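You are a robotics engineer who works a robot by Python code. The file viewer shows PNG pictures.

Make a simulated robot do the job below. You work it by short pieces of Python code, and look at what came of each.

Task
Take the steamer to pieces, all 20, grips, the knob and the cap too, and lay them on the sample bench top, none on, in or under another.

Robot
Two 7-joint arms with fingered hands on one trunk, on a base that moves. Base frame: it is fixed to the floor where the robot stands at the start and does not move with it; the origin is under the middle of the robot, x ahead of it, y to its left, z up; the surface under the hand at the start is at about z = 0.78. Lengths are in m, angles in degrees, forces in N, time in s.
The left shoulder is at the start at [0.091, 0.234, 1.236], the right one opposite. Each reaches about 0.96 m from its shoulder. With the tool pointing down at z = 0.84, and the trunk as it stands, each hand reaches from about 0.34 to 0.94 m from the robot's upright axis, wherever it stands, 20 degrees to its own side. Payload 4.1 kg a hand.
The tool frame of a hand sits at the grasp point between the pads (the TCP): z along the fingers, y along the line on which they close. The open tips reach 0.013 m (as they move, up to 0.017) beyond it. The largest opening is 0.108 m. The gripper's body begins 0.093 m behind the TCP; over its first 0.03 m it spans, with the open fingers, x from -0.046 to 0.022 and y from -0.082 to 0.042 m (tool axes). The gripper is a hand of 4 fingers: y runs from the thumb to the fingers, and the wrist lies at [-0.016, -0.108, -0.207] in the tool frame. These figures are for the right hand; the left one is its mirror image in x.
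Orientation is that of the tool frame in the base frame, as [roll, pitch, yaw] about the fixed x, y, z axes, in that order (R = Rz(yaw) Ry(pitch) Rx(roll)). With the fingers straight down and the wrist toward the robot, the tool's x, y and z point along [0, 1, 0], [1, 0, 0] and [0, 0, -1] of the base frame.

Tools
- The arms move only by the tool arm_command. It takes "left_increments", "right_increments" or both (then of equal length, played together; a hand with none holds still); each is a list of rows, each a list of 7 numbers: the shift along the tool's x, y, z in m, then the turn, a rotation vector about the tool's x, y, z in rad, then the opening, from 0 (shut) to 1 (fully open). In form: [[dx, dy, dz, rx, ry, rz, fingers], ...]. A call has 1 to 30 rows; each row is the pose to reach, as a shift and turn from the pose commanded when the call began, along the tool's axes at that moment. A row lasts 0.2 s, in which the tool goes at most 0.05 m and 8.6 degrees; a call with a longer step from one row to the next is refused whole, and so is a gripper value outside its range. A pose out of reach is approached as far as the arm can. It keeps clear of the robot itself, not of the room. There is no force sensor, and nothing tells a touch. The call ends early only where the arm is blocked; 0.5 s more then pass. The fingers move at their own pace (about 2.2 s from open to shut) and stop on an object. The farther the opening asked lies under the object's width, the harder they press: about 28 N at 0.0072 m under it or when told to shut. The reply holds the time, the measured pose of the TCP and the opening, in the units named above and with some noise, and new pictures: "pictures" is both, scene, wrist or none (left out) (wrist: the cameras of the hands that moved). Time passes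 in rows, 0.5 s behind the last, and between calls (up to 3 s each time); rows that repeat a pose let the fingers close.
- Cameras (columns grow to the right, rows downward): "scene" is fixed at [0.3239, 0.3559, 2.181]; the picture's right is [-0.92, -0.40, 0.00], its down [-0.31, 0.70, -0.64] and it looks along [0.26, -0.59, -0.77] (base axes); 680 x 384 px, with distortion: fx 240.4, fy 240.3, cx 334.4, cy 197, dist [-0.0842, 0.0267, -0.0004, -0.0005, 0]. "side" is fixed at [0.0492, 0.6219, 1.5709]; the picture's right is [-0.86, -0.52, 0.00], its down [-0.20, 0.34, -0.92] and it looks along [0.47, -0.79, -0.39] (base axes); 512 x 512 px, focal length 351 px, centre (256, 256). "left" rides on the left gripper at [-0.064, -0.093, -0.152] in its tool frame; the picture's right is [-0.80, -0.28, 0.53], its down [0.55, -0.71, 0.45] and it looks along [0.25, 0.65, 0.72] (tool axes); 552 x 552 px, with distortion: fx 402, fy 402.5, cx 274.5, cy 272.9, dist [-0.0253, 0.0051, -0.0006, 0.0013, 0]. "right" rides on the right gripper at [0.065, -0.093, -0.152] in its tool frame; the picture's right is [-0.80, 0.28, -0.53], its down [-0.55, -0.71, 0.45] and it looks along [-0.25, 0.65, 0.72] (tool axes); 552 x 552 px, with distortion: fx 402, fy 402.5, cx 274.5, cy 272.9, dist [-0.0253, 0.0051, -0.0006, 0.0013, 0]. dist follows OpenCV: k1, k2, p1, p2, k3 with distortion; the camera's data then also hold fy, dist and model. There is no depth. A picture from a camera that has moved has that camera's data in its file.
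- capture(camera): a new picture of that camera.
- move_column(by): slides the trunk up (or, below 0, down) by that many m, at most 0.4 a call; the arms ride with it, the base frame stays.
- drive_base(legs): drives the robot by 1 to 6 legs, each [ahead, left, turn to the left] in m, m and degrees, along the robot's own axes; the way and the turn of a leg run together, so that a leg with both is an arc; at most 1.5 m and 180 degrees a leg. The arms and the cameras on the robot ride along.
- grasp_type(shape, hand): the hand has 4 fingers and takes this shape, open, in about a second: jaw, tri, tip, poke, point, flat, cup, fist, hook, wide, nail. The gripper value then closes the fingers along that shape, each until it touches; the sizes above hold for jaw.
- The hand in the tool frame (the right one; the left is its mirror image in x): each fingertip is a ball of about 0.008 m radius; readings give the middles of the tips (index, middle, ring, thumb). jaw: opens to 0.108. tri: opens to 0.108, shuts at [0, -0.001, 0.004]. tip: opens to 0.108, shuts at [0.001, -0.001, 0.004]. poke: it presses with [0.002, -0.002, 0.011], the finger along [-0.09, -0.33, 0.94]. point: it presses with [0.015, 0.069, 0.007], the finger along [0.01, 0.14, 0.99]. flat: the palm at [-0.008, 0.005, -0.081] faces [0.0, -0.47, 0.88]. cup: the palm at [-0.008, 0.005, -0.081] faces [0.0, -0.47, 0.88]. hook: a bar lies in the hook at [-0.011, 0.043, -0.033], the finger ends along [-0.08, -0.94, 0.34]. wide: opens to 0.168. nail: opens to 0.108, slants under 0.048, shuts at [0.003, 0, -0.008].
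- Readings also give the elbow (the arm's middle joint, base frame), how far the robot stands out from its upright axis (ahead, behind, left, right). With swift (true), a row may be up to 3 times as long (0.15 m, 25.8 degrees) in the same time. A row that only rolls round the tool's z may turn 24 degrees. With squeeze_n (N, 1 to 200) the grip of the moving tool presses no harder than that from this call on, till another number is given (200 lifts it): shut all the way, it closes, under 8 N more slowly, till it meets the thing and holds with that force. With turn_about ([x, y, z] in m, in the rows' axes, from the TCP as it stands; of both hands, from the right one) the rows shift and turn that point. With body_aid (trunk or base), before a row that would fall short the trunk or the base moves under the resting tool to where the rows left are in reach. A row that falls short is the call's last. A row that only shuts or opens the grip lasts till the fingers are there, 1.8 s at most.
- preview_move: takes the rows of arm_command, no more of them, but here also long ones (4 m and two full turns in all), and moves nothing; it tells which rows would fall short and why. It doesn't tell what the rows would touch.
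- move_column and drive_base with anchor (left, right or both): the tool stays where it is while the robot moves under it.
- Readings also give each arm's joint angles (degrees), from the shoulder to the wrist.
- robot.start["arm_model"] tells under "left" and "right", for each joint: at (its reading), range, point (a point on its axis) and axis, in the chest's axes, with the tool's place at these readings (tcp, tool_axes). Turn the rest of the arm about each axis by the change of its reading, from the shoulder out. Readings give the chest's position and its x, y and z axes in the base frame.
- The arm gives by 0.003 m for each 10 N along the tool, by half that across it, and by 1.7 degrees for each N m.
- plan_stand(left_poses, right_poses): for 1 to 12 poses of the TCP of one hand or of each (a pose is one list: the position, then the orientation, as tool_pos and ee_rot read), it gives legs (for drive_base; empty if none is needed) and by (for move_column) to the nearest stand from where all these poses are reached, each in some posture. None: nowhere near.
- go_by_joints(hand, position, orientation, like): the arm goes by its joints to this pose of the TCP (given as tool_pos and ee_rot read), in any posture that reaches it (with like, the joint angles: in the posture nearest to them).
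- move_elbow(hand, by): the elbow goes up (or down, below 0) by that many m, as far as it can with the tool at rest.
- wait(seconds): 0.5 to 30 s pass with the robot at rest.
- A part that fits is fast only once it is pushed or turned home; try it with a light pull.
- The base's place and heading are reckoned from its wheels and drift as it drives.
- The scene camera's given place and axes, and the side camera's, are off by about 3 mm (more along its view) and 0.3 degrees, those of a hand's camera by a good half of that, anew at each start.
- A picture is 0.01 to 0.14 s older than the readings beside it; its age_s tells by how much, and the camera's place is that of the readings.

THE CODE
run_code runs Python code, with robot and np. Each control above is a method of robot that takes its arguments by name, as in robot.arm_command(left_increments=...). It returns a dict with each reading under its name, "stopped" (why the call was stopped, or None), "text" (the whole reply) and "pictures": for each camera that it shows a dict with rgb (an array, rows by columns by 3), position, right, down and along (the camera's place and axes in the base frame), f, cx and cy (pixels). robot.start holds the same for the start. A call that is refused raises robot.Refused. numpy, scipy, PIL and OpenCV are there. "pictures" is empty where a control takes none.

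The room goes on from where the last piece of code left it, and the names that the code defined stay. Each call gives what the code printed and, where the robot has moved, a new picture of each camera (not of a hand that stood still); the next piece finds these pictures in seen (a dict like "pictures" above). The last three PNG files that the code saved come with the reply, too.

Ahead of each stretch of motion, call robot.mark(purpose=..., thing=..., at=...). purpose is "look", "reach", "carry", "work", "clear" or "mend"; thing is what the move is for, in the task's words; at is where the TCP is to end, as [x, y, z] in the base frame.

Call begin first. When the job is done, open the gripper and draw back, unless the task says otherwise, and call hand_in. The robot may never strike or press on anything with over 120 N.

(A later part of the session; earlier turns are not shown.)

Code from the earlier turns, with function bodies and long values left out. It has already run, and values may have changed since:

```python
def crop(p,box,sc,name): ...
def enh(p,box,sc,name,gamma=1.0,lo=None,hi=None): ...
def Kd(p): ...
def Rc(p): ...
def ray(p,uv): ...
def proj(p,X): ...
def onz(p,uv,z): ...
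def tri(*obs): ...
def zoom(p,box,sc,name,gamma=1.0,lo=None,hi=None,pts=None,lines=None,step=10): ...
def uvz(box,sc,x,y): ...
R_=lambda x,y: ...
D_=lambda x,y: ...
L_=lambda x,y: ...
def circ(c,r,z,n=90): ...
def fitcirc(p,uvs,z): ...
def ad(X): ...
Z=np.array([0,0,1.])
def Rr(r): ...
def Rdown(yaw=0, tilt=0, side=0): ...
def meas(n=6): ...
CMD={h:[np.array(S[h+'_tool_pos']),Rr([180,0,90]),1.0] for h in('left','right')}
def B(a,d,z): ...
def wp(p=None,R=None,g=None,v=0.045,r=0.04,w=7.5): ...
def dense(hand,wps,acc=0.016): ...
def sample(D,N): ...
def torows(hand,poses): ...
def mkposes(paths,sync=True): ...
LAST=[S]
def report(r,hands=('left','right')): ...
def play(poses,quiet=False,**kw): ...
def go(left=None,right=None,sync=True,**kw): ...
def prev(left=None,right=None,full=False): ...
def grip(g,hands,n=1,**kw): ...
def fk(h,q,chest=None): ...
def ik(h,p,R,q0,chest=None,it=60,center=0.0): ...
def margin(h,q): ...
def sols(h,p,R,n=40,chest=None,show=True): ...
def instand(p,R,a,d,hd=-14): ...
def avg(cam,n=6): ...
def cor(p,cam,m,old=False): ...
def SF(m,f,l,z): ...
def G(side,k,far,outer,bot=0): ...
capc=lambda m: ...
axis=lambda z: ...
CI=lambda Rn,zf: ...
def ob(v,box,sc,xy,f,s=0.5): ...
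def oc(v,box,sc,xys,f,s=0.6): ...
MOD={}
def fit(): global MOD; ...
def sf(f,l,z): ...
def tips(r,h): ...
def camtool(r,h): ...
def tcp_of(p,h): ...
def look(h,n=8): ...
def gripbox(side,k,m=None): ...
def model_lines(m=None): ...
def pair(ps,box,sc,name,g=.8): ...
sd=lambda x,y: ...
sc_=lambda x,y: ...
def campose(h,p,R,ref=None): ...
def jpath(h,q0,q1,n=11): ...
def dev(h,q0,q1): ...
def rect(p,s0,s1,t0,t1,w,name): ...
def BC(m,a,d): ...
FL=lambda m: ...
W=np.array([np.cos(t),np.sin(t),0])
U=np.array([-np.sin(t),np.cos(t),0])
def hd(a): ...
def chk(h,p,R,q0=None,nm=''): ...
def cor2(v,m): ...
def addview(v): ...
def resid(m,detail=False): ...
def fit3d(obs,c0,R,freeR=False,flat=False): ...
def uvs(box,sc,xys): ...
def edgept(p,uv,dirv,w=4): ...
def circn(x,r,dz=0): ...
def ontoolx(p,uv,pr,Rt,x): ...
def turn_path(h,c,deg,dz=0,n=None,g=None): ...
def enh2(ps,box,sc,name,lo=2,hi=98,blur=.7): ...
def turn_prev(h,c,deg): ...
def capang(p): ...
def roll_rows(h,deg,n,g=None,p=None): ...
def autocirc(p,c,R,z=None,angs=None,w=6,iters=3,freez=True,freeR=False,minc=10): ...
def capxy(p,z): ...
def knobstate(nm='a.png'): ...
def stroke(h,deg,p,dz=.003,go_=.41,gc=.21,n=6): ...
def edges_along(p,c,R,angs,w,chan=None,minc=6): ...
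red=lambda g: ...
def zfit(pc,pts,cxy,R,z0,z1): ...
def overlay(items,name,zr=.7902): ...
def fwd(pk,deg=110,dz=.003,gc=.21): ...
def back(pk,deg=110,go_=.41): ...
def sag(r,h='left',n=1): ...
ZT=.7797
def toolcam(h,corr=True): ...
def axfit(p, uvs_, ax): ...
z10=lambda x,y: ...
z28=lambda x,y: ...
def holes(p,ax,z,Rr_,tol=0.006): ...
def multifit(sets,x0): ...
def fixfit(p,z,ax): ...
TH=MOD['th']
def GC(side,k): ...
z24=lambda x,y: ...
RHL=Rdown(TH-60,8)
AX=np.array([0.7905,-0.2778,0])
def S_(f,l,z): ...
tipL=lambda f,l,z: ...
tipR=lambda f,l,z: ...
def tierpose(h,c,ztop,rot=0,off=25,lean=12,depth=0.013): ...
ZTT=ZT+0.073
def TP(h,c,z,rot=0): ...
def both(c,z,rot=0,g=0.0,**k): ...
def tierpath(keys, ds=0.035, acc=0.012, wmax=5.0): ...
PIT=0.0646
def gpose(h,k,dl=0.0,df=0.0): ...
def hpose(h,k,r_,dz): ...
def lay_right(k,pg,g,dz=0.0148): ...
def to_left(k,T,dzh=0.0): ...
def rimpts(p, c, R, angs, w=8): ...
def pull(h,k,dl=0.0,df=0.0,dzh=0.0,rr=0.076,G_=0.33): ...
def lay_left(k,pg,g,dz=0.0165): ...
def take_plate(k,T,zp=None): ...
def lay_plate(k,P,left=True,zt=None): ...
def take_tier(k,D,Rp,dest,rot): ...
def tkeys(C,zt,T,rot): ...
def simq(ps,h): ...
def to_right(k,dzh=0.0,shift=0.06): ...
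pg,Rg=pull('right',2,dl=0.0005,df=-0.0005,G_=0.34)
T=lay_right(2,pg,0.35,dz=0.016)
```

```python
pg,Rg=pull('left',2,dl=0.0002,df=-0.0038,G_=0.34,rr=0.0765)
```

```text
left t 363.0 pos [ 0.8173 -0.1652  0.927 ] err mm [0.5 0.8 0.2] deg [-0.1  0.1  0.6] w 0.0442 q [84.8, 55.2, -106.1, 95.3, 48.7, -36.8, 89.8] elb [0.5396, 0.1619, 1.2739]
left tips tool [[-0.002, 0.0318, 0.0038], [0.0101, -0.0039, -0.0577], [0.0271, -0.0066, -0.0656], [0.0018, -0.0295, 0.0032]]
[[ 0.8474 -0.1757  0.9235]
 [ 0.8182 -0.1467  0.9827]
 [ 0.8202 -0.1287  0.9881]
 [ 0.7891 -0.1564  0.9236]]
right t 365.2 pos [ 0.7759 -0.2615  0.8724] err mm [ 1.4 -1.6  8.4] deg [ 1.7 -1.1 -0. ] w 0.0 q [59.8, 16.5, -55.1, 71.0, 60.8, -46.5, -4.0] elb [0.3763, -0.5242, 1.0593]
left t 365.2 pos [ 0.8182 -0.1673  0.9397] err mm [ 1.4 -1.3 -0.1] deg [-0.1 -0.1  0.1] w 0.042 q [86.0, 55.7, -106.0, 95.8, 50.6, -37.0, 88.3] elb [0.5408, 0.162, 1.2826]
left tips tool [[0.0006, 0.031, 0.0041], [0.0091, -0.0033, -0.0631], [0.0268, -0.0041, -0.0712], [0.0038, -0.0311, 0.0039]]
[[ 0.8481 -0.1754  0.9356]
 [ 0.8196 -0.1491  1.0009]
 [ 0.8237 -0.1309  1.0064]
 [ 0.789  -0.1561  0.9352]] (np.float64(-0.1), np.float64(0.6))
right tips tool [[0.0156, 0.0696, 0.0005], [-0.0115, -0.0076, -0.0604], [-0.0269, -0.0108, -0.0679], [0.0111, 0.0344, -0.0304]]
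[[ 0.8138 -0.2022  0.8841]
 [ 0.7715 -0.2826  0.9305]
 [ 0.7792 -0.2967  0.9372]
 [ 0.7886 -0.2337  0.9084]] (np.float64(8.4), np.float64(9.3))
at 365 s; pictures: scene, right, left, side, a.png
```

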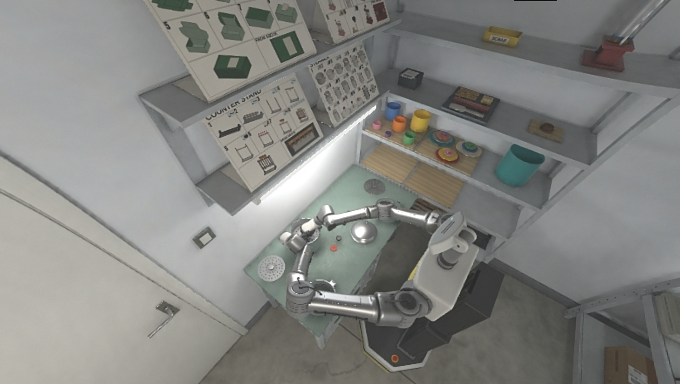

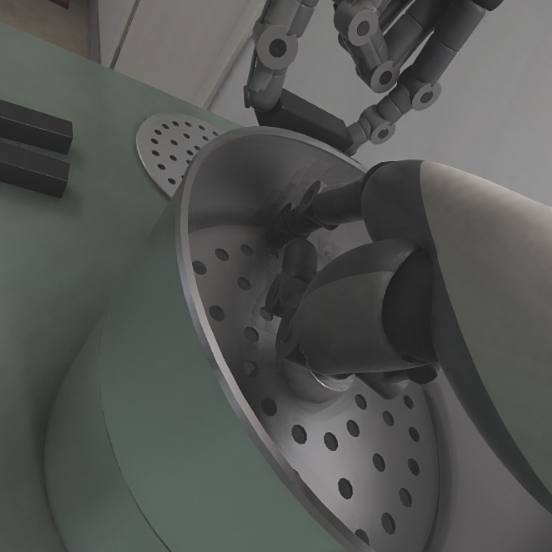

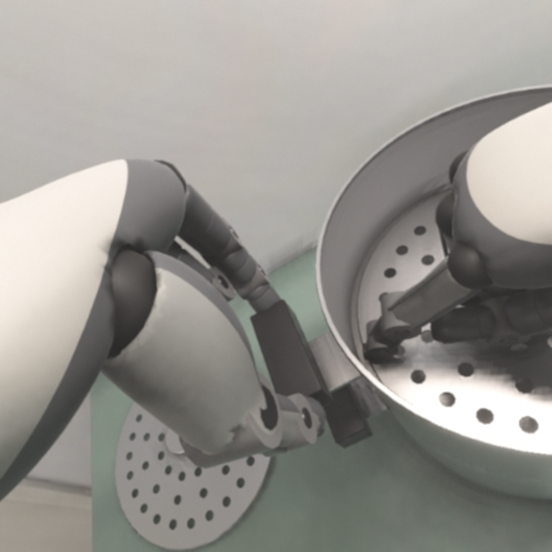

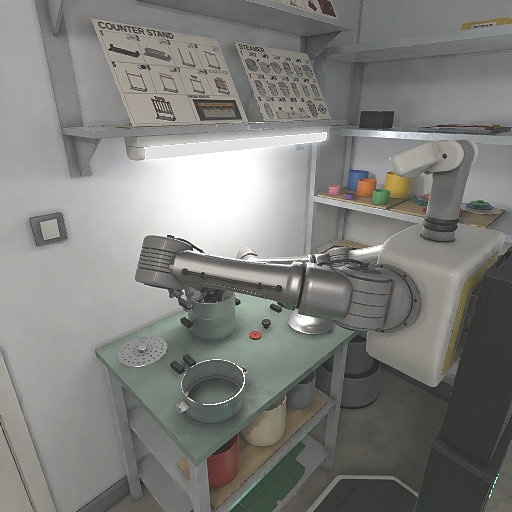

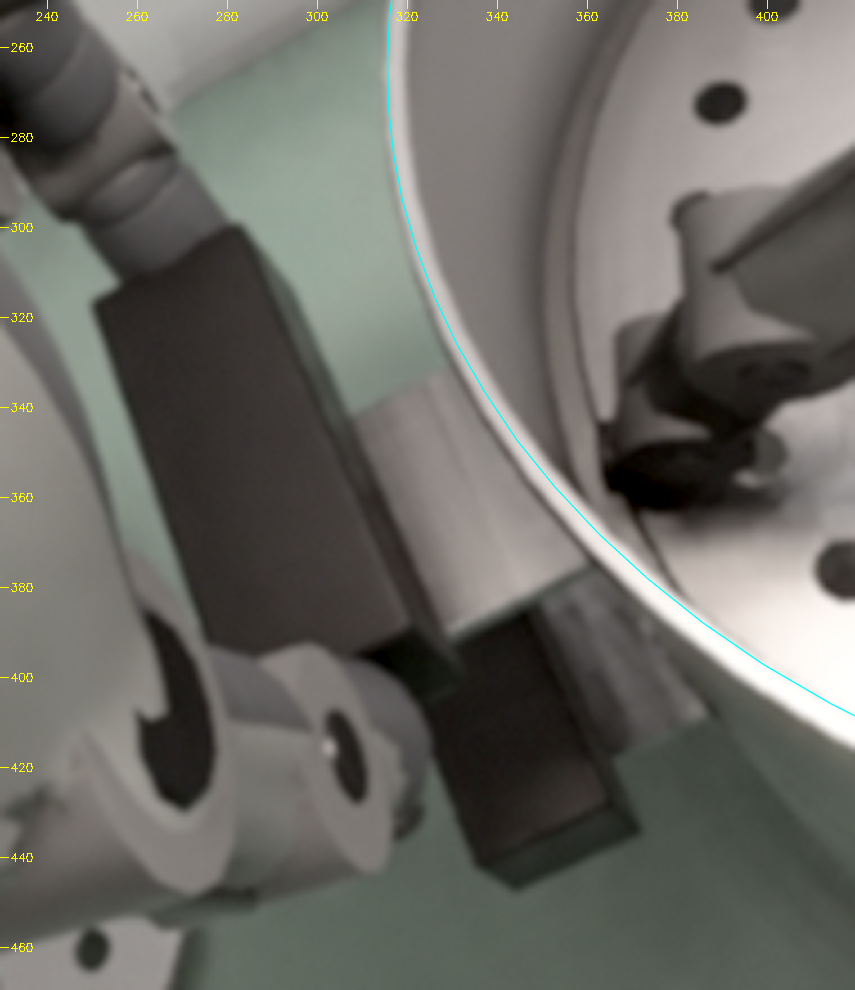

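```python
T=lay_left(2,pg,0.35,dz=0.0168)
if LAST[0]['left_width']>0.040: PBk=take_plate(2,T)
```

```text
left t 368.3 pos [0.75   0.0132 0.7967] err mm [-0.6 -0.2  0.2] deg [-0.1 -0.1  0.1] w 0.0449 q [58.7, 70.7, -99.4, 99.0, 20.0, -25.4, 96.6] elb [0.464, 0.293, 1.194]
right t 368.3 pos [ 0.791  -0.2788  0.975 ] err mm [ 0.5 -1.  -0.8] deg [-0.1 -0.1 -0.1] w 0.0 q [68.8, 12.7, -54.8, 73.9, 34.8, -76.6, 51.7] elb [0.4077, -0.4918, 1.1096]
left tips tool [[0.0018, 0.0323, 0.0046], [0.0091, -0.0033, -0.0631], [0.0268, -0.0041, -0.0712], [0.0038, -0.0311, 0.0039]]
[[0.7815 0.0058 0.7919]
 [0.7514 0.0314 0.8579]
 [0.7555 0.0496 0.8634]
 [0.7208 0.0244 0.7922]] (np.float64(0.2), np.float64(0.7))
plate (array([ 0.7901, -0.2777,  0.9982]), 0.05, 42)
err [ 0.0008 -0.0006  0.0004]
left t 372.7 pos [0.7507 0.0126 0.9064] err mm [ 0.1 -0.8 -0.1] deg [-0.  -0.   0.3] w 0.102 q [83.6, 77.7, -118.3, 107.3, 40.2, -15.8, 74.4] elb [0.4616, 0.2915, 1.306]
right t 372.7 pos [ 0.7902 -0.2788  0.8934] err mm [ 0.4 -2.2  0.1] deg [-0.1  0.  -0. ] w 0.0434 q [63.1, 10.1, -58.2, 68.2, 29.7, -68.5, 52.1] elb [0.3923, -0.4796, 1.0702]
(np.float64(0.1), np.float64(1.8))
right t 373.4 pos [ 0.7899 -0.2791  0.8937] err mm [ 0.1 -2.5  0.4] deg [-0.2  0.  -0. ] w 0.0284 q [63.1, 10.1, -58.1, 68.1, 29.8, -68.6, 52.0] elb [0.3879, -0.4797, 1.0722]
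right tips tool [[0.0088, 0.021, 0.0044], [-0.0099, 0.0212, 0.0049], [-0.0271, -0.0079, -0.0606], [-0.0013, -0.0237, 0.0034]]
[[ 0.8109 -0.2703  0.8893]
 [ 0.8111 -0.289   0.8888]
 [ 0.782  -0.306   0.9544]
 [ 0.7662 -0.2804  0.8903]] (np.float64(0.4), np.float64(2.0))
right t 374.5 pos [ 0.7897 -0.2794  0.9111] err mm [-0.1 -2.8 -0.2] deg [-0.2 -0.1  0. ] w 0.0261 q [63.9, 10.6, -57.2, 69.8, 30.3, -70.5, 51.9] elb [0.3939, -0.4824, 1.0773]
right tips tool [[0.0099, 0.0201, 0.0042], [-0.0093, 0.0187, 0.0048], [-0.0266, -0.0068, -0.0701], [-0.0009, -0.0209, 0.003]]
[[ 0.8098 -0.2695  0.9069]
 [ 0.8084 -0.2887  0.9064]
 [ 0.7828 -0.3058  0.9813]
 [ 0.7688 -0.2803  0.9081]] (np.float64(-0.2), np.float64(-1.1))
lifted? (array([ 0.7928, -0.2767,  1.0005]), 0.13, 22)
at 374 s; pictures: scene, right, left, side, a.png
```

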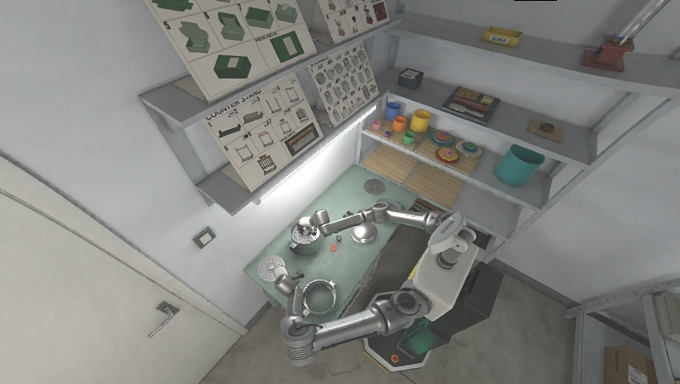

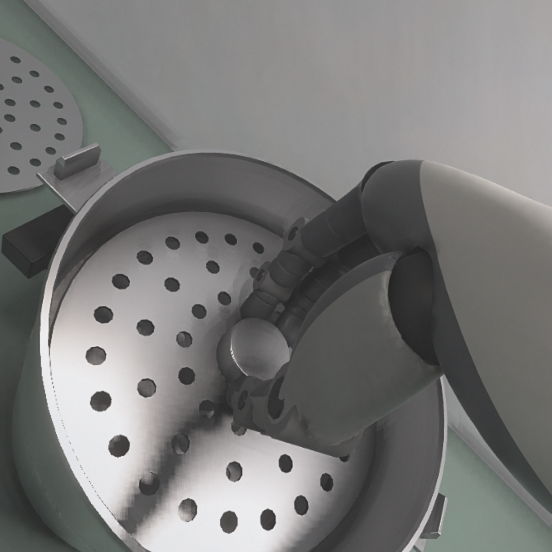

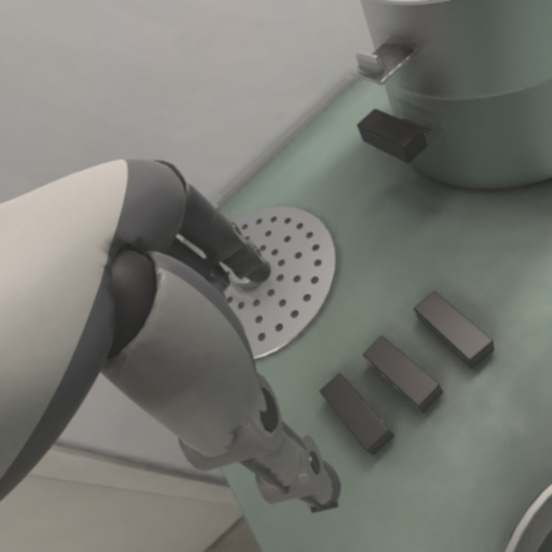

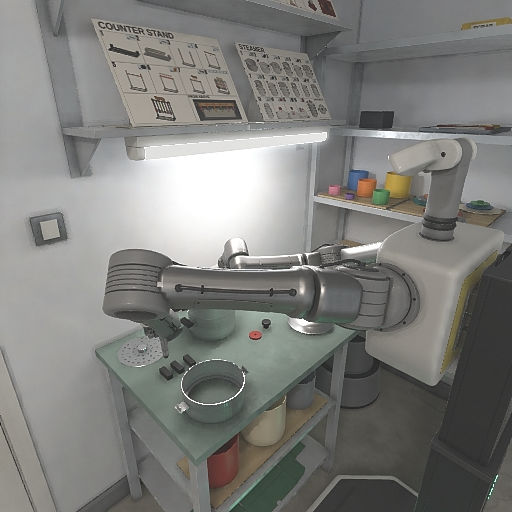

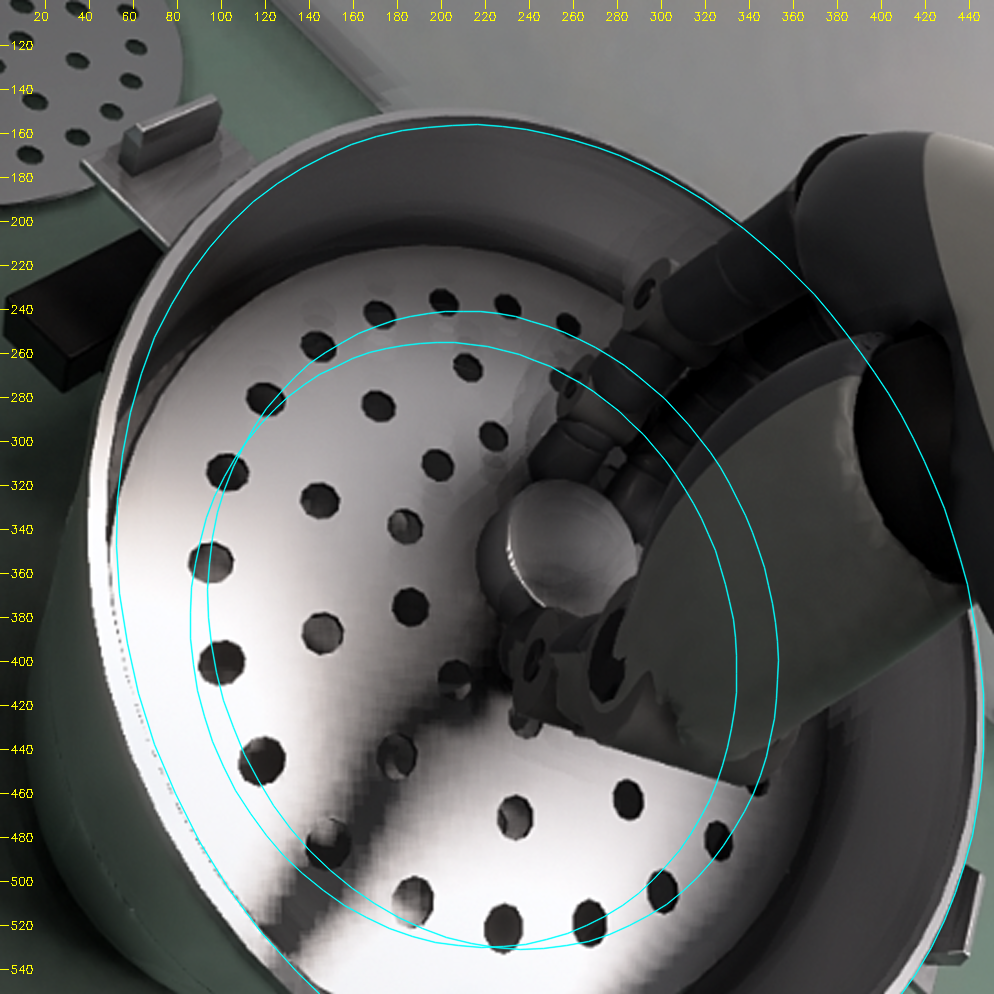

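```python
D,Rp=lay_plate(2,PBk)
```

```text
left t 381.7 pos [ 0.7802 -0.19    0.967 ] err mm [ 0.1 -0.9 -0.3] deg [ 0.1 -0.1  0.2] w 0.0309 q [98.0, 49.5, -130.4, 72.6, -0.5, 34.2, 93.9] elb [0.548, 0.111, 1.3331]
right t 381.7 pos [ 0.6685 -0.7899  0.7966] err mm [-0.4 -3.4  1.1] deg [ 0.1 -0.1 -0. ] w 0.0253 q [41.1, 46.4, -41.1, 65.8, 49.8, -46.5, 19.8] elb [0.2228, -0.7077, 1.0537]
right tips tool [[0.0099, 0.0201, 0.0042], [-0.0092, 0.0176, 0.0038], [-0.0273, -0.0043, -0.0712], [-0.0016, -0.0215, 0.0027]]
[[ 0.6902 -0.7844  0.7925]
 [ 0.6838 -0.8026  0.7928]
 [ 0.6585 -0.8158  0.8677]
 [ 0.6471 -0.787   0.7939]] (np.float64(1.1), np.float64(0.8))
at 382 s; pictures: scene, right, left, side
```

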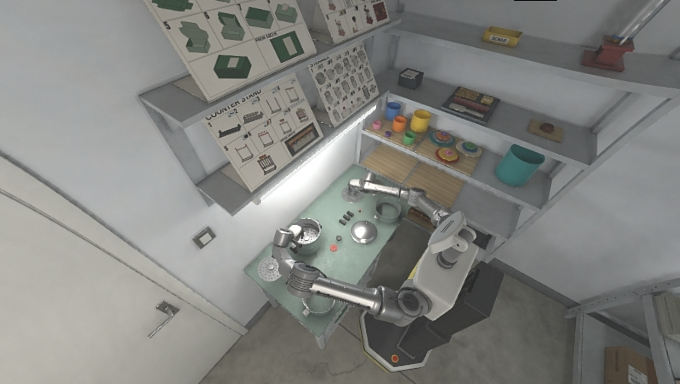

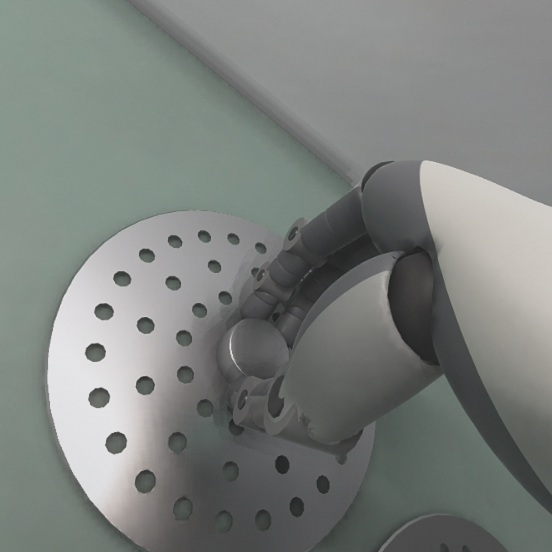

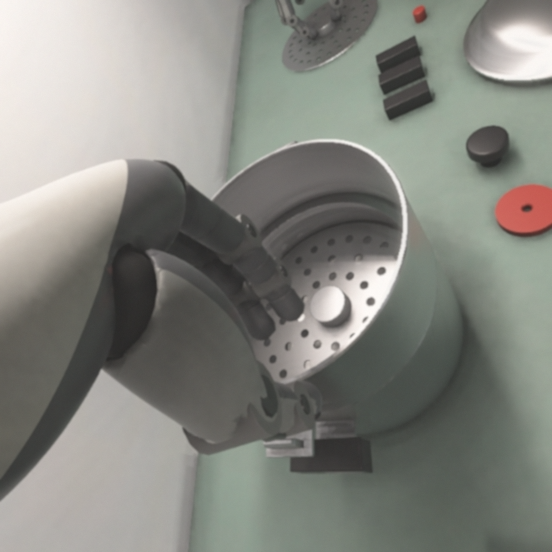

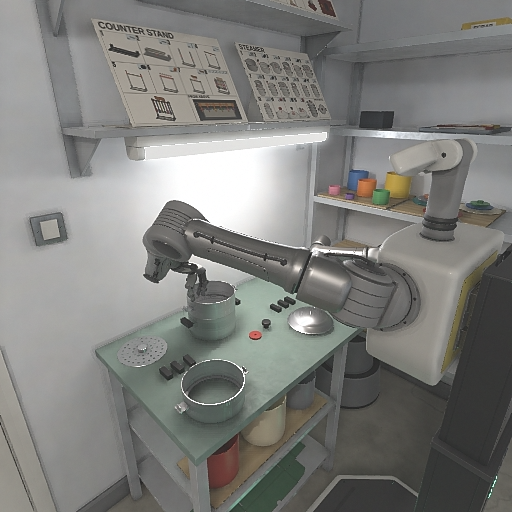

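```python
T3=B(.435,.122,0);k=2;zt=1.069-k*PIT;C=AX+[0,0.002,0]
def tkeys3(C,zt,T,rot):
    m=C-W*0.20+(T-C)@U*U*0.6
    return [(C,zt+0.036,0),(m,zt+0.03,rot*.5,0.04,0.06),(T,0.90,rot,0.03,0.03),(T,ZT+0.087,rot,0.02,0.005),(T,ZT+0.0745,rot,0.005,0)]
ps=tierpath(tkeys3(C,zt,T3,0))
pre=[(*TP('left',C,zt),0.25),(*TP('left',C,zt+0.036),0.0)]
print(robot.preview_move(left_increments=torows('left',pre+ps['left']))['text'])
print(simq({'left':pre+ps['left']},'left'))
def ep(h,q): return np.round(ad(fk(h,q)[2][3]),2) if True else 0
q=chk('right',*TP('right',T3,ZTT))
```

```text
every row is in reach
left fingertips at the last pose, as now bent (base frame): [[0.475, -0.196, 0.838], [0.493, -0.194, 0.838], [0.507, -0.161, 0.902], [0.479, -0.148, 0.839]]
[[  93.   48. -129.   70.    0.   33.   91.    0.]
 [  97.   49. -130.   71.   -0.   35.   93.    0.]
 [  98.   50. -130.   74.   -1.   33.   94.    0.]
 [  99.   53. -130.   82.   -3.   28.   95.    0.]
 [ 101.   56. -131.   91.   -5.   22.   96.    0.]
 [ 102.   58. -132.   99.   -7.   17.   98.    0.]
 [ 104.   60. -134.  107.   -9.   11.   99.    0.]
 [ 105.   61. -136.  114.  -11.    5.  100.    0.]
 [ 104.   62. -136.  119.  -13.    0.  101.    0.]
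 [ 102.   61. -137.  122.  -14.   -5.  101.    0.]
 [ 100.   60. -137.  125.  -16.  -10.  101.    0.]
 [  97.   59. -137.  127.  -17.  -15.  101.    0.]
 [  94.   58. -137.  127.  -19.  -17.  101.    0.]
 [  91.   57. -136.  125.  -20.  -17.  101.    0.]
 [  90.   56. -135.  125.  -20.  -18.  101.    0.]
 [  89.   56. -135.  124.  -20.  -18.  101.    0.]
 [  88.   56. -135.  124.  -21.  -18.  100.    0.]]
 right e 0.0 [ 33.  47. -63. 134.  40. -62.  17.] m 10 elb [ 0.94 -0.07  1.01] wr [0.62 0.06 1.05]
at 382 s; pictures: scene, side
```

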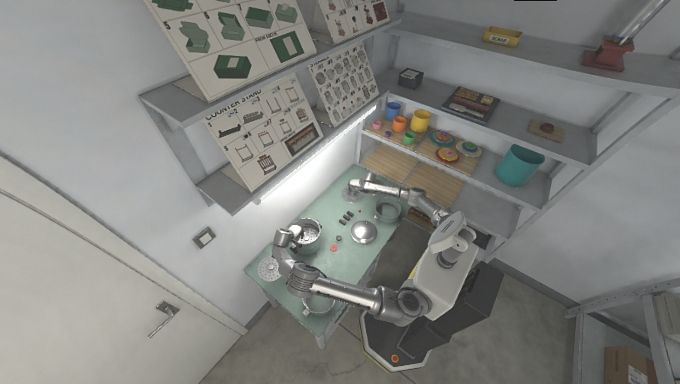

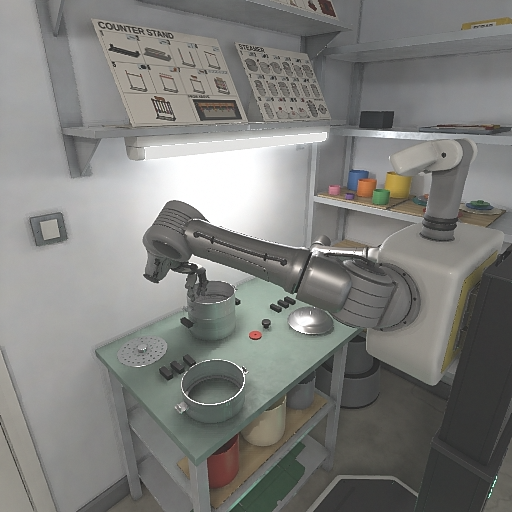

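```python
T3=B(.435,.119,0)
C,zt=take_tier(2,D,Rp,T3,0)
```

```text
rim [ 0.7902 -0.2798  0.9375] 2.84 33
left t 388.7 pos [ 0.7804 -0.1897  0.9271] err mm [ 0.7  0.4 -0.2] deg [ 0.1 -0.1  0.2] w 0.0269 q [93.9, 48.1, -128.9, 71.2, -0.2, 32.2, 91.8] elb [0.5503, 0.1078, 1.3011]
right t 388.7 pos [ 0.7358 -0.3518  0.9284] err mm [-0.3 -1.9  1.1] deg [-0.2  0.1 -0.2] w 0.0298 q [63.0, 27.3, -51.2, 79.8, 72.9, -64.1, -13.0] elb [0.3694, -0.5908, 1.1007]
left t 390.8 pos [ 0.7809 -0.1902  0.9268] err mm [ 1.2 -0.1 -0.5] deg [ 0.1 -0.1 -0. ] w 0.0 q [93.9, 48.0, -128.9, 71.1, -0.2, 32.3, 91.8] elb [0.5503, 0.1078, 1.3011]
right t 390.8 pos [ 0.7356 -0.3496  0.9266] err mm [-0.5  0.3 -0.7] deg [-0.2  0.1 -0.2] w 0.0025 q [63.0, 27.3, -51.3, 79.8, 72.8, -64.1, -13.0] elb [0.3694, -0.5908, 1.1007]
left tips tool [[-0.0108, 0.0048, 0.0047], [0.0103, 0.0056, 0.0055], [0.0268, -0.0066, -0.0661], [-0.0013, -0.0078, 0.0036]]
right tips tool [[0.0104, 0.0088, 0.0038], [-0.0098, 0.0107, 0.0042], [-0.0264, -0.0065, -0.0624], [0.0021, -0.0042, 0.0015]]
[[ 0.7707 -0.1962  0.9221]
 [ 0.7918 -0.1945  0.9213]
 [ 0.8066 -0.1806  0.993 ]
 [ 0.7787 -0.1826  0.9232]] [[ 0.7327 -0.3363  0.9228]
 [ 0.7499 -0.3471  0.9224]
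 [ 0.7527 -0.3707  0.989 ]
 [ 0.7314 -0.3517  0.9251]]
left t 392.1 pos [ 0.7808 -0.1911  0.9618] err mm [ 1.1 -1.  -1.5] deg [ 0.1 -0.1  0.2] w 0.0 q [97.9, 49.3, -130.1, 72.4, -0.9, 34.1, 94.3] elb [0.5462, 0.1095, 1.3292]
right t 392.1 pos [ 0.7367 -0.3505  0.9619] err mm [ 0.6 -0.6 -1.4] deg [-0.1  0.2 -0.2] w 0.001 q [65.3, 28.3, -49.9, 81.5, 74.2, -66.8, -11.3] elb [0.3723, -0.5919, 1.1175]
(np.float64(-1.5), np.float64(0.1)) (np.float64(-1.4), np.float64(-1.1))
at 392 s; pictures: scene, right, left, side
```

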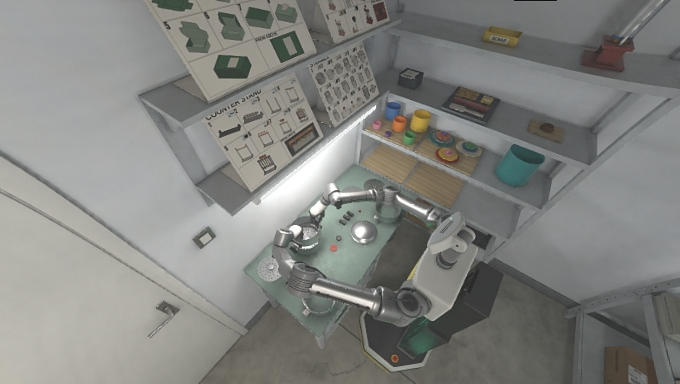

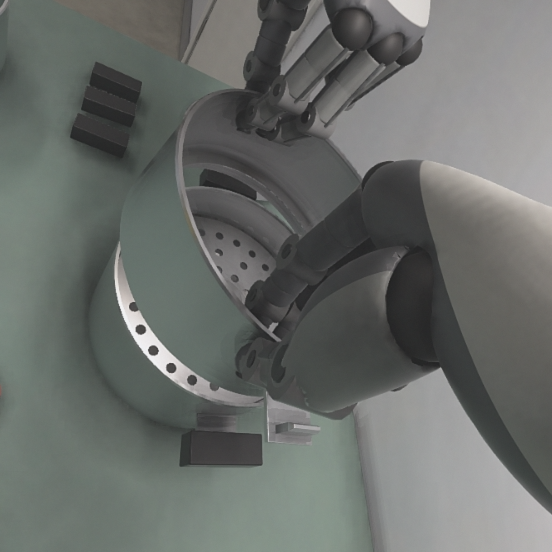

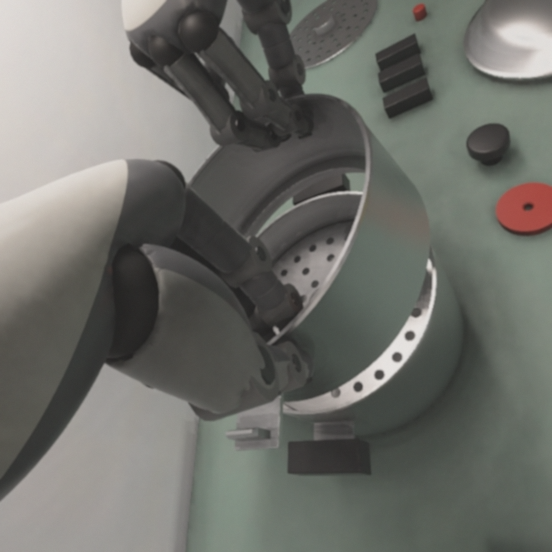

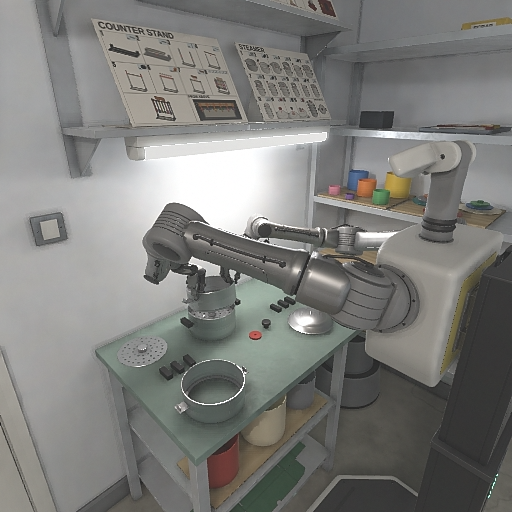

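```python
r=play(tierpath(tkeys3(C,zt,T3,0)))
print(tips(r,'left'),sag(r,'left'),tips(r,'right'),sag(r,'right'))
pl=cor(avg('left',6),'left',MOD);ps=cor(avg('side',8),'side',MOD);psn=cor(avg('scene',8),'scene',MOD)
zoom(psn,(270,210,350,280),10,'a.png',lines=[circ(AX,0.0896,0.8752)])
```

```text
left t 395.6 pos [ 0.4765 -0.1721  0.8425] err mm [-1.3 -0.8  0.8] deg [ 0.  -0.  -0.1] w 0.0 q [88.3, 56.5, -134.7, 125.4, -19.4, -18.9, 98.7] elb [0.5334, 0.1752, 1.2849]
right t 395.6 pos [ 0.4339 -0.3323  0.843 ] err mm [-0.3 -1.3  1.3] deg [-0.  -0.2 -0.1] w 0.0016 q [30.0, 44.9, -58.8, 135.3, 40.1, -65.9, 14.9] elb [0.1653, -0.6887, 0.9922]
left tips tool [[-0.0099, 0.0062, 0.0046], [0.0081, 0.0049, 0.0044], [0.0276, -0.0037, -0.0705], [-0.0013, -0.0078, 0.0036]]
right tips tool [[0.0091, 0.0089, 0.004], [-0.0094, 0.0089, 0.0026], [-0.0271, -0.0039, -0.0715], [0.0017, -0.0051, 0.0029]]
[[ 0.4674 -0.1794  0.8379]
 [ 0.4851 -0.176   0.8381]
 [ 0.5035 -0.1653  0.913 ]
 [ 0.4743 -0.1645  0.8389]] (np.float64(0.8), np.float64(1.6)) [[ 0.4321 -0.3197  0.839 ]
 [ 0.4468 -0.3309  0.8404]
 [ 0.4528 -0.3518  0.9146]
 [ 0.4295 -0.3353  0.8401]] (np.float64(1.3), np.float64(1.8))
at 396 s; pictures: scene, right, left, side, a.png
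```

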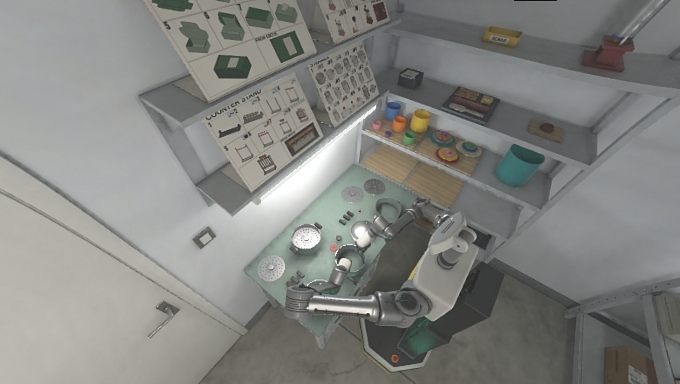

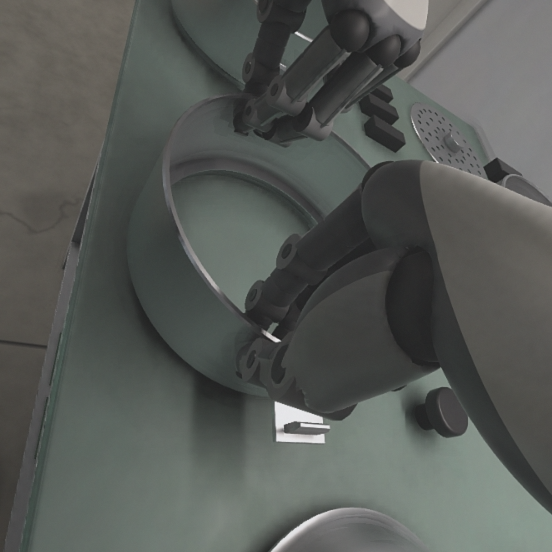

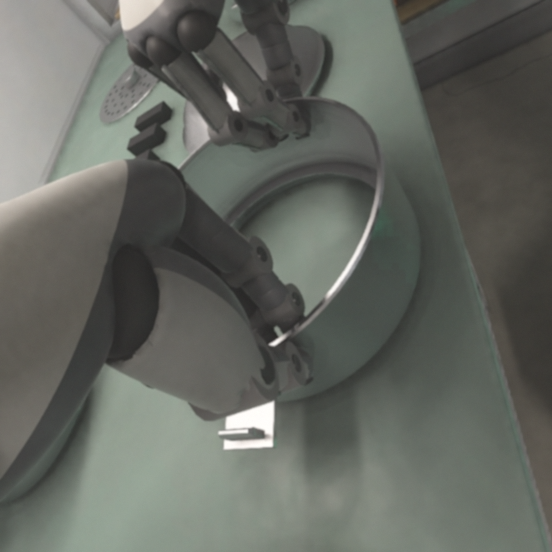

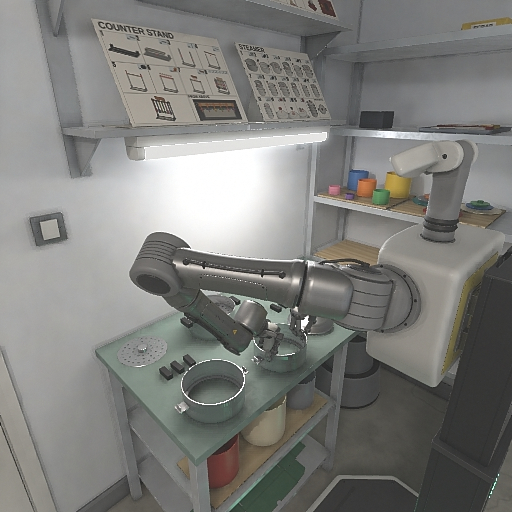

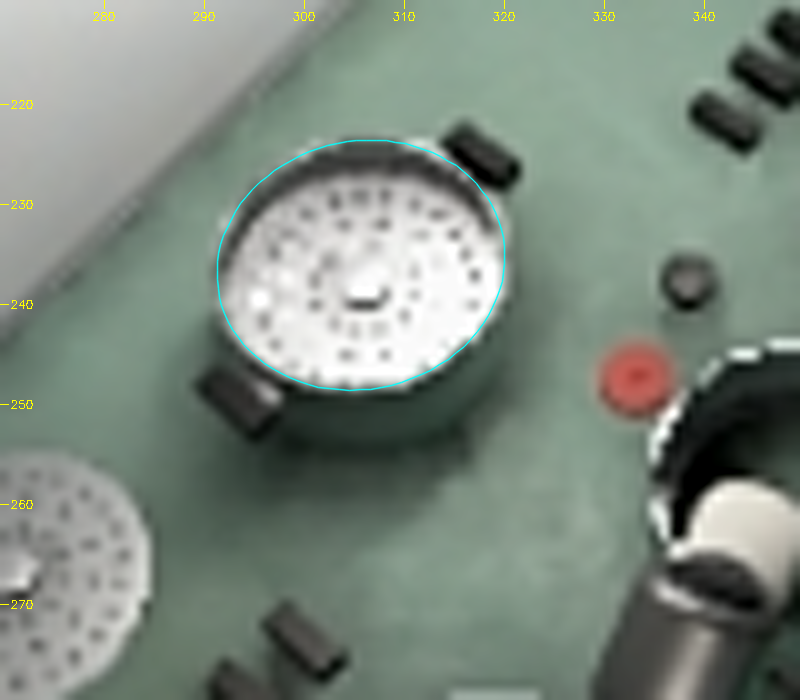

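```python
for z in(0.815,0.83,0.845,0.86): print(z,np.round(proj(psn,AX+Z*z)[0],1),np.round(proj(psn,AX+Z*(z+.0135))[0],1))
k=3;a,b=CMD['left'],CMD['right']
robot.mark(purpose='clear',thing='third tier',at=[*map(float,a[0]+Z*0.08)])
grip(0.27,['left','right'],quiet=True)
go(left=[wp(a[0]+Z*0.045,a[1],0.3,v=0.025,r=0.02),wp(a[0]+Z*0.09+W*0.06,Rdown(TH-63,4),0.8)],right=[wp(b[0]+Z*0.045,b[1],0.3,v=0.025,r=0.02),wp(b[0]+Z*0.09-U*0.03+W*0.06,Rdown(TH+45,0,3),0.8)],quiet=True)
pg,Rg=gpose('right',k)
robot.mark(purpose='reach',thing="pot's right grip",at=[*map(float,pg)])
robot.grasp_type(shape='point',hand='left'); CMD['left'][2]=1.0
robot.grasp_type(shape='tip',hand='right'); CMD['right'][2]=1.0
r=go(left=[wp(tipL(-0.02,-0.05,0.93),RHL,1.0,r=0.05),wp(tipL(0,-0.066,0.885),RHL,1.0,v=0.025)],
     right=[wp(pg+Z*0.07-U*0.02-W*0.06,Rdown(TH+8,0,8),0.72,r=0.04),wp(pg+Z*0.045,Rg,0.70,v=0.035,r=0.02),wp(pg+Z*0.022,Rg,0.68,v=0.015)])
pr=cor(look('right',8),'right',MOD);pl=cor(look('left',8),'left',MOD)
zoom(pr,(0,100,380,520),2.4,'a.png',step=20,gamma=.8,lines=gripbox(-1,k)+[circ(AX,0.0886,1.069-k*PIT)])
for z in(0.82,0.83,0.84,0.85): print(z,fixfit(pr,z,AX) if len(holes(pr,AX,z,0.0686))>2 else None,fixfit(pl,z,AX) if len(holes(pl,AX,z,0.0686))>2 else None)
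```

```text
0.815 [306.5 240.4] [306.3 239.3]
0.83 [306.3 239.2] [306.1 238.1]
0.845 [306. 238.] [305.9 236.9]
0.86 [305.8 236.8] [305.6 235.7]
left t 405.4 pos [ 0.7724 -0.2735  0.8754] err mm [ 1.6 -0.  -0.3] deg [ 0.1  0.  -0.2] w 0.104 q [82.5, 42.4, -115.7, 69.9, -2.0, 18.0, 94.6] elb [0.5574, 0.0865, 1.2302]
right t 405.4 pos [ 0.761  -0.3887  0.8825] err mm [ 0.7 -1.6 -1.7] deg [-0.   0.2 -0.1] w 0.0765 q [51.8, 19.2, -48.1, 80.7, 24.1, -73.1, 60.4] elb [0.3384, -0.5498, 1.0241]
right tcp [ 0.762  -0.3865  0.8836] err mm [ 1.7  0.6 -0.6] deg [-0.04  0.14  0.07]
left tcp [ 0.7716 -0.2739  0.8756] err mm [ 0.8 -0.4 -0.1] deg [ 0.07  0.05 -0.24]
0.82 (array([ 0.8011, -0.271 ,  1.0809]), 0.08, 7) (array([ 0.79  , -0.2775,  0.9621]), 2.0, 18)
0.83 (array([ 0.7958, -0.2733,  1.0337]), 0.05, 11) (array([ 0.7941, -0.2821,  1.043 ]), 0.05, 28)
0.84 (array([ 0.7905, -0.2756,  0.9852]), 0.05, 11) (array([ 0.788 , -0.2765,  0.9857]), 0.05, 32)
0.85 (array([ 0.7853, -0.278 ,  0.9367]), 0.05, 11) (array([ 0.7819, -0.2708,  0.929 ]), 0.05, 18)
at 405 s; pictures: scene, right, left, side, a.png
```

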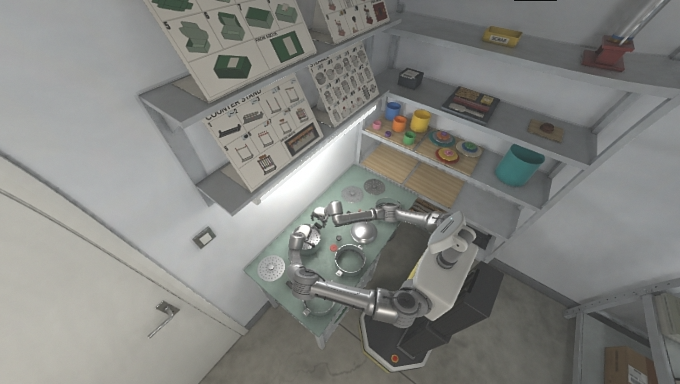

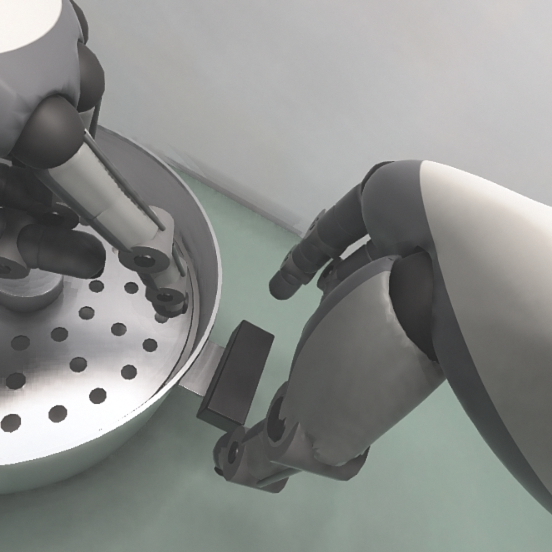

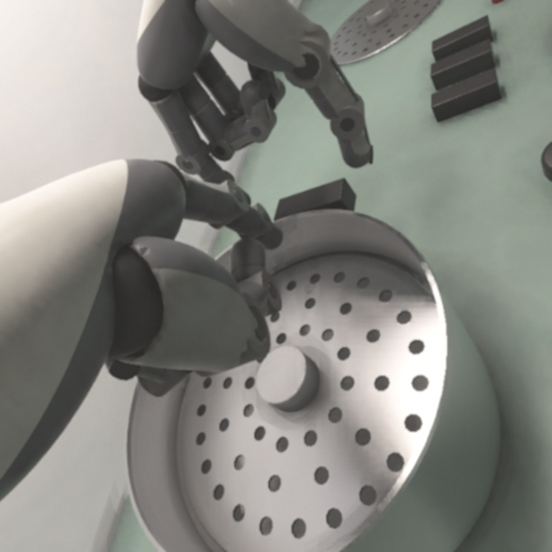

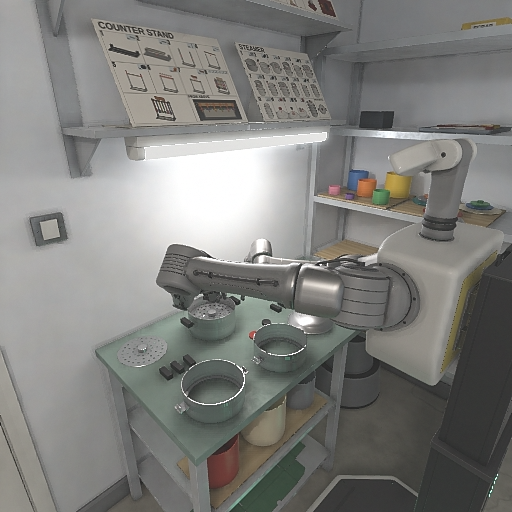

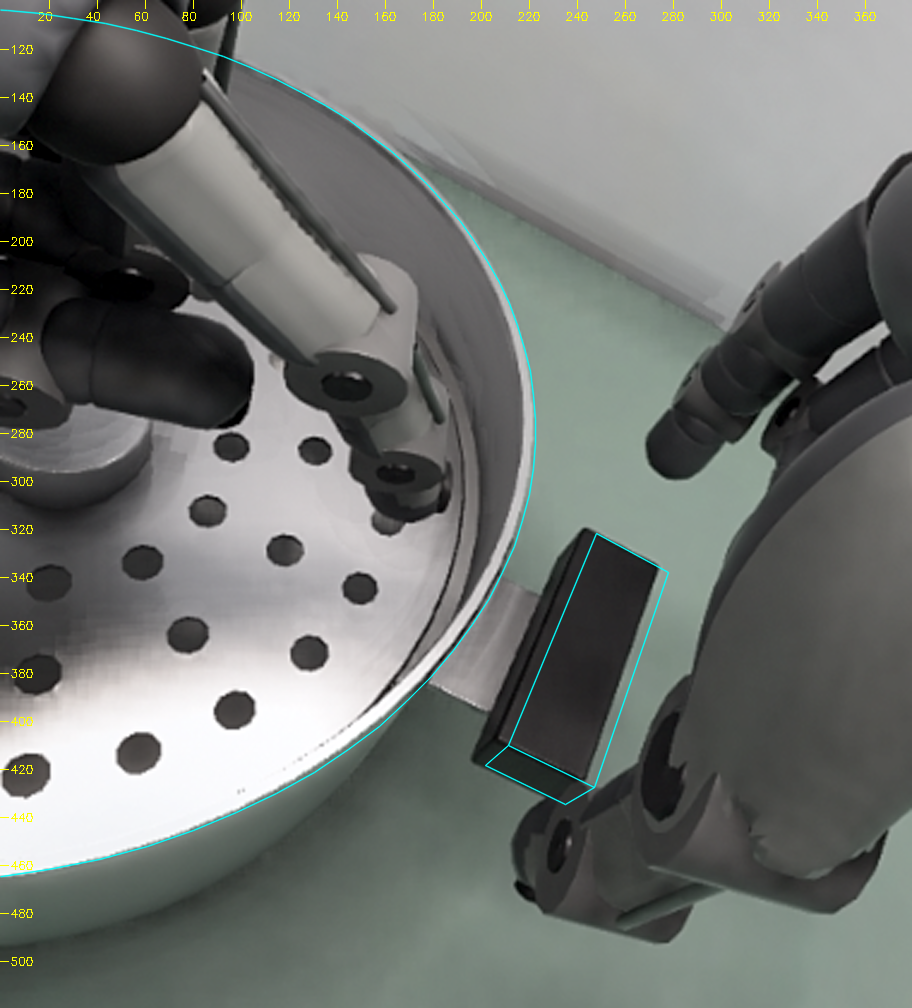

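```python
DZ3=0.0218
go(left=[wp(*hpose('left',3,0.075,0.008+DZ3),1.0,v=0.018)],quiet=True)
pg,Rg=pull('right',3,dl=0.0005,df=-0.0005,G_=0.34,dzh=DZ3)
```

```text
right t 409.3 pos [ 0.7603 -0.3876  0.8615] err mm [ 0.3 -1.1 -0.7] deg [-0.1  0.2 -0.7] w 0.0452 q [50.6, 18.3, -48.8, 78.4, 22.5, -70.9, 61.0] elb [0.3376, -0.5443, 1.015]
right tips tool [[0.005, 0.0312, 0.0042], [-0.0092, -0.0039, -0.0573], [-0.0272, -0.0071, -0.0668], [-0.0021, -0.03, 0.003]]
[[ 0.7918 -0.3909  0.8579]
 [ 0.7521 -0.4028  0.917 ]
 [ 0.7438 -0.4203  0.924 ]
 [ 0.731  -0.381   0.8583]]
left t 411.6 pos [ 0.7692 -0.2844  0.8308] err mm [ 1.1 -1.3  9.6] deg [-2.1 -0.2 -0.4] w 0.0 q [75.1, 38.9, -110.6, 64.4, -1.1, 18.0, 88.9] elb [0.5536, 0.0863, 1.1803]
right t 411.6 pos [ 0.7599 -0.3873  0.8752] err mm [-0.1 -0.8  0. ] deg [-0.1  0.1  0.1] w 0.0424 q [51.3, 18.7, -48.2, 79.3, 23.6, -71.9, 60.0] elb [0.3393, -0.5475, 1.0219]
right tips tool [[-0.0002, 0.0302, 0.0034], [-0.0099, -0.0032, -0.0633], [-0.0266, -0.0051, -0.0705], [-0.0037, -0.0318, 0.0035]]
[[ 0.7891 -0.3949  0.8718]
 [ 0.7521 -0.4043  0.9365]
 [ 0.7456 -0.4208  0.9414]
 [ 0.7284 -0.382   0.8713]] (np.float64(0.0), np.float64(0.4))
left tips tool [[-0.0153, 0.0685, 0.0002], [0.0101, -0.0076, -0.0596], [0.0273, -0.0109, -0.0683], [-0.0113, 0.0345, -0.0288]]
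[[ 0.7711 -0.3535  0.8427]
 [ 0.7748 -0.2645  0.8881]
 [ 0.7904 -0.2556  0.896 ]
 [ 0.7656 -0.3152  0.8653]] (np.float64(9.6), np.float64(7.9))
at 412 s; pictures: scene, right, left, side, a.png
```

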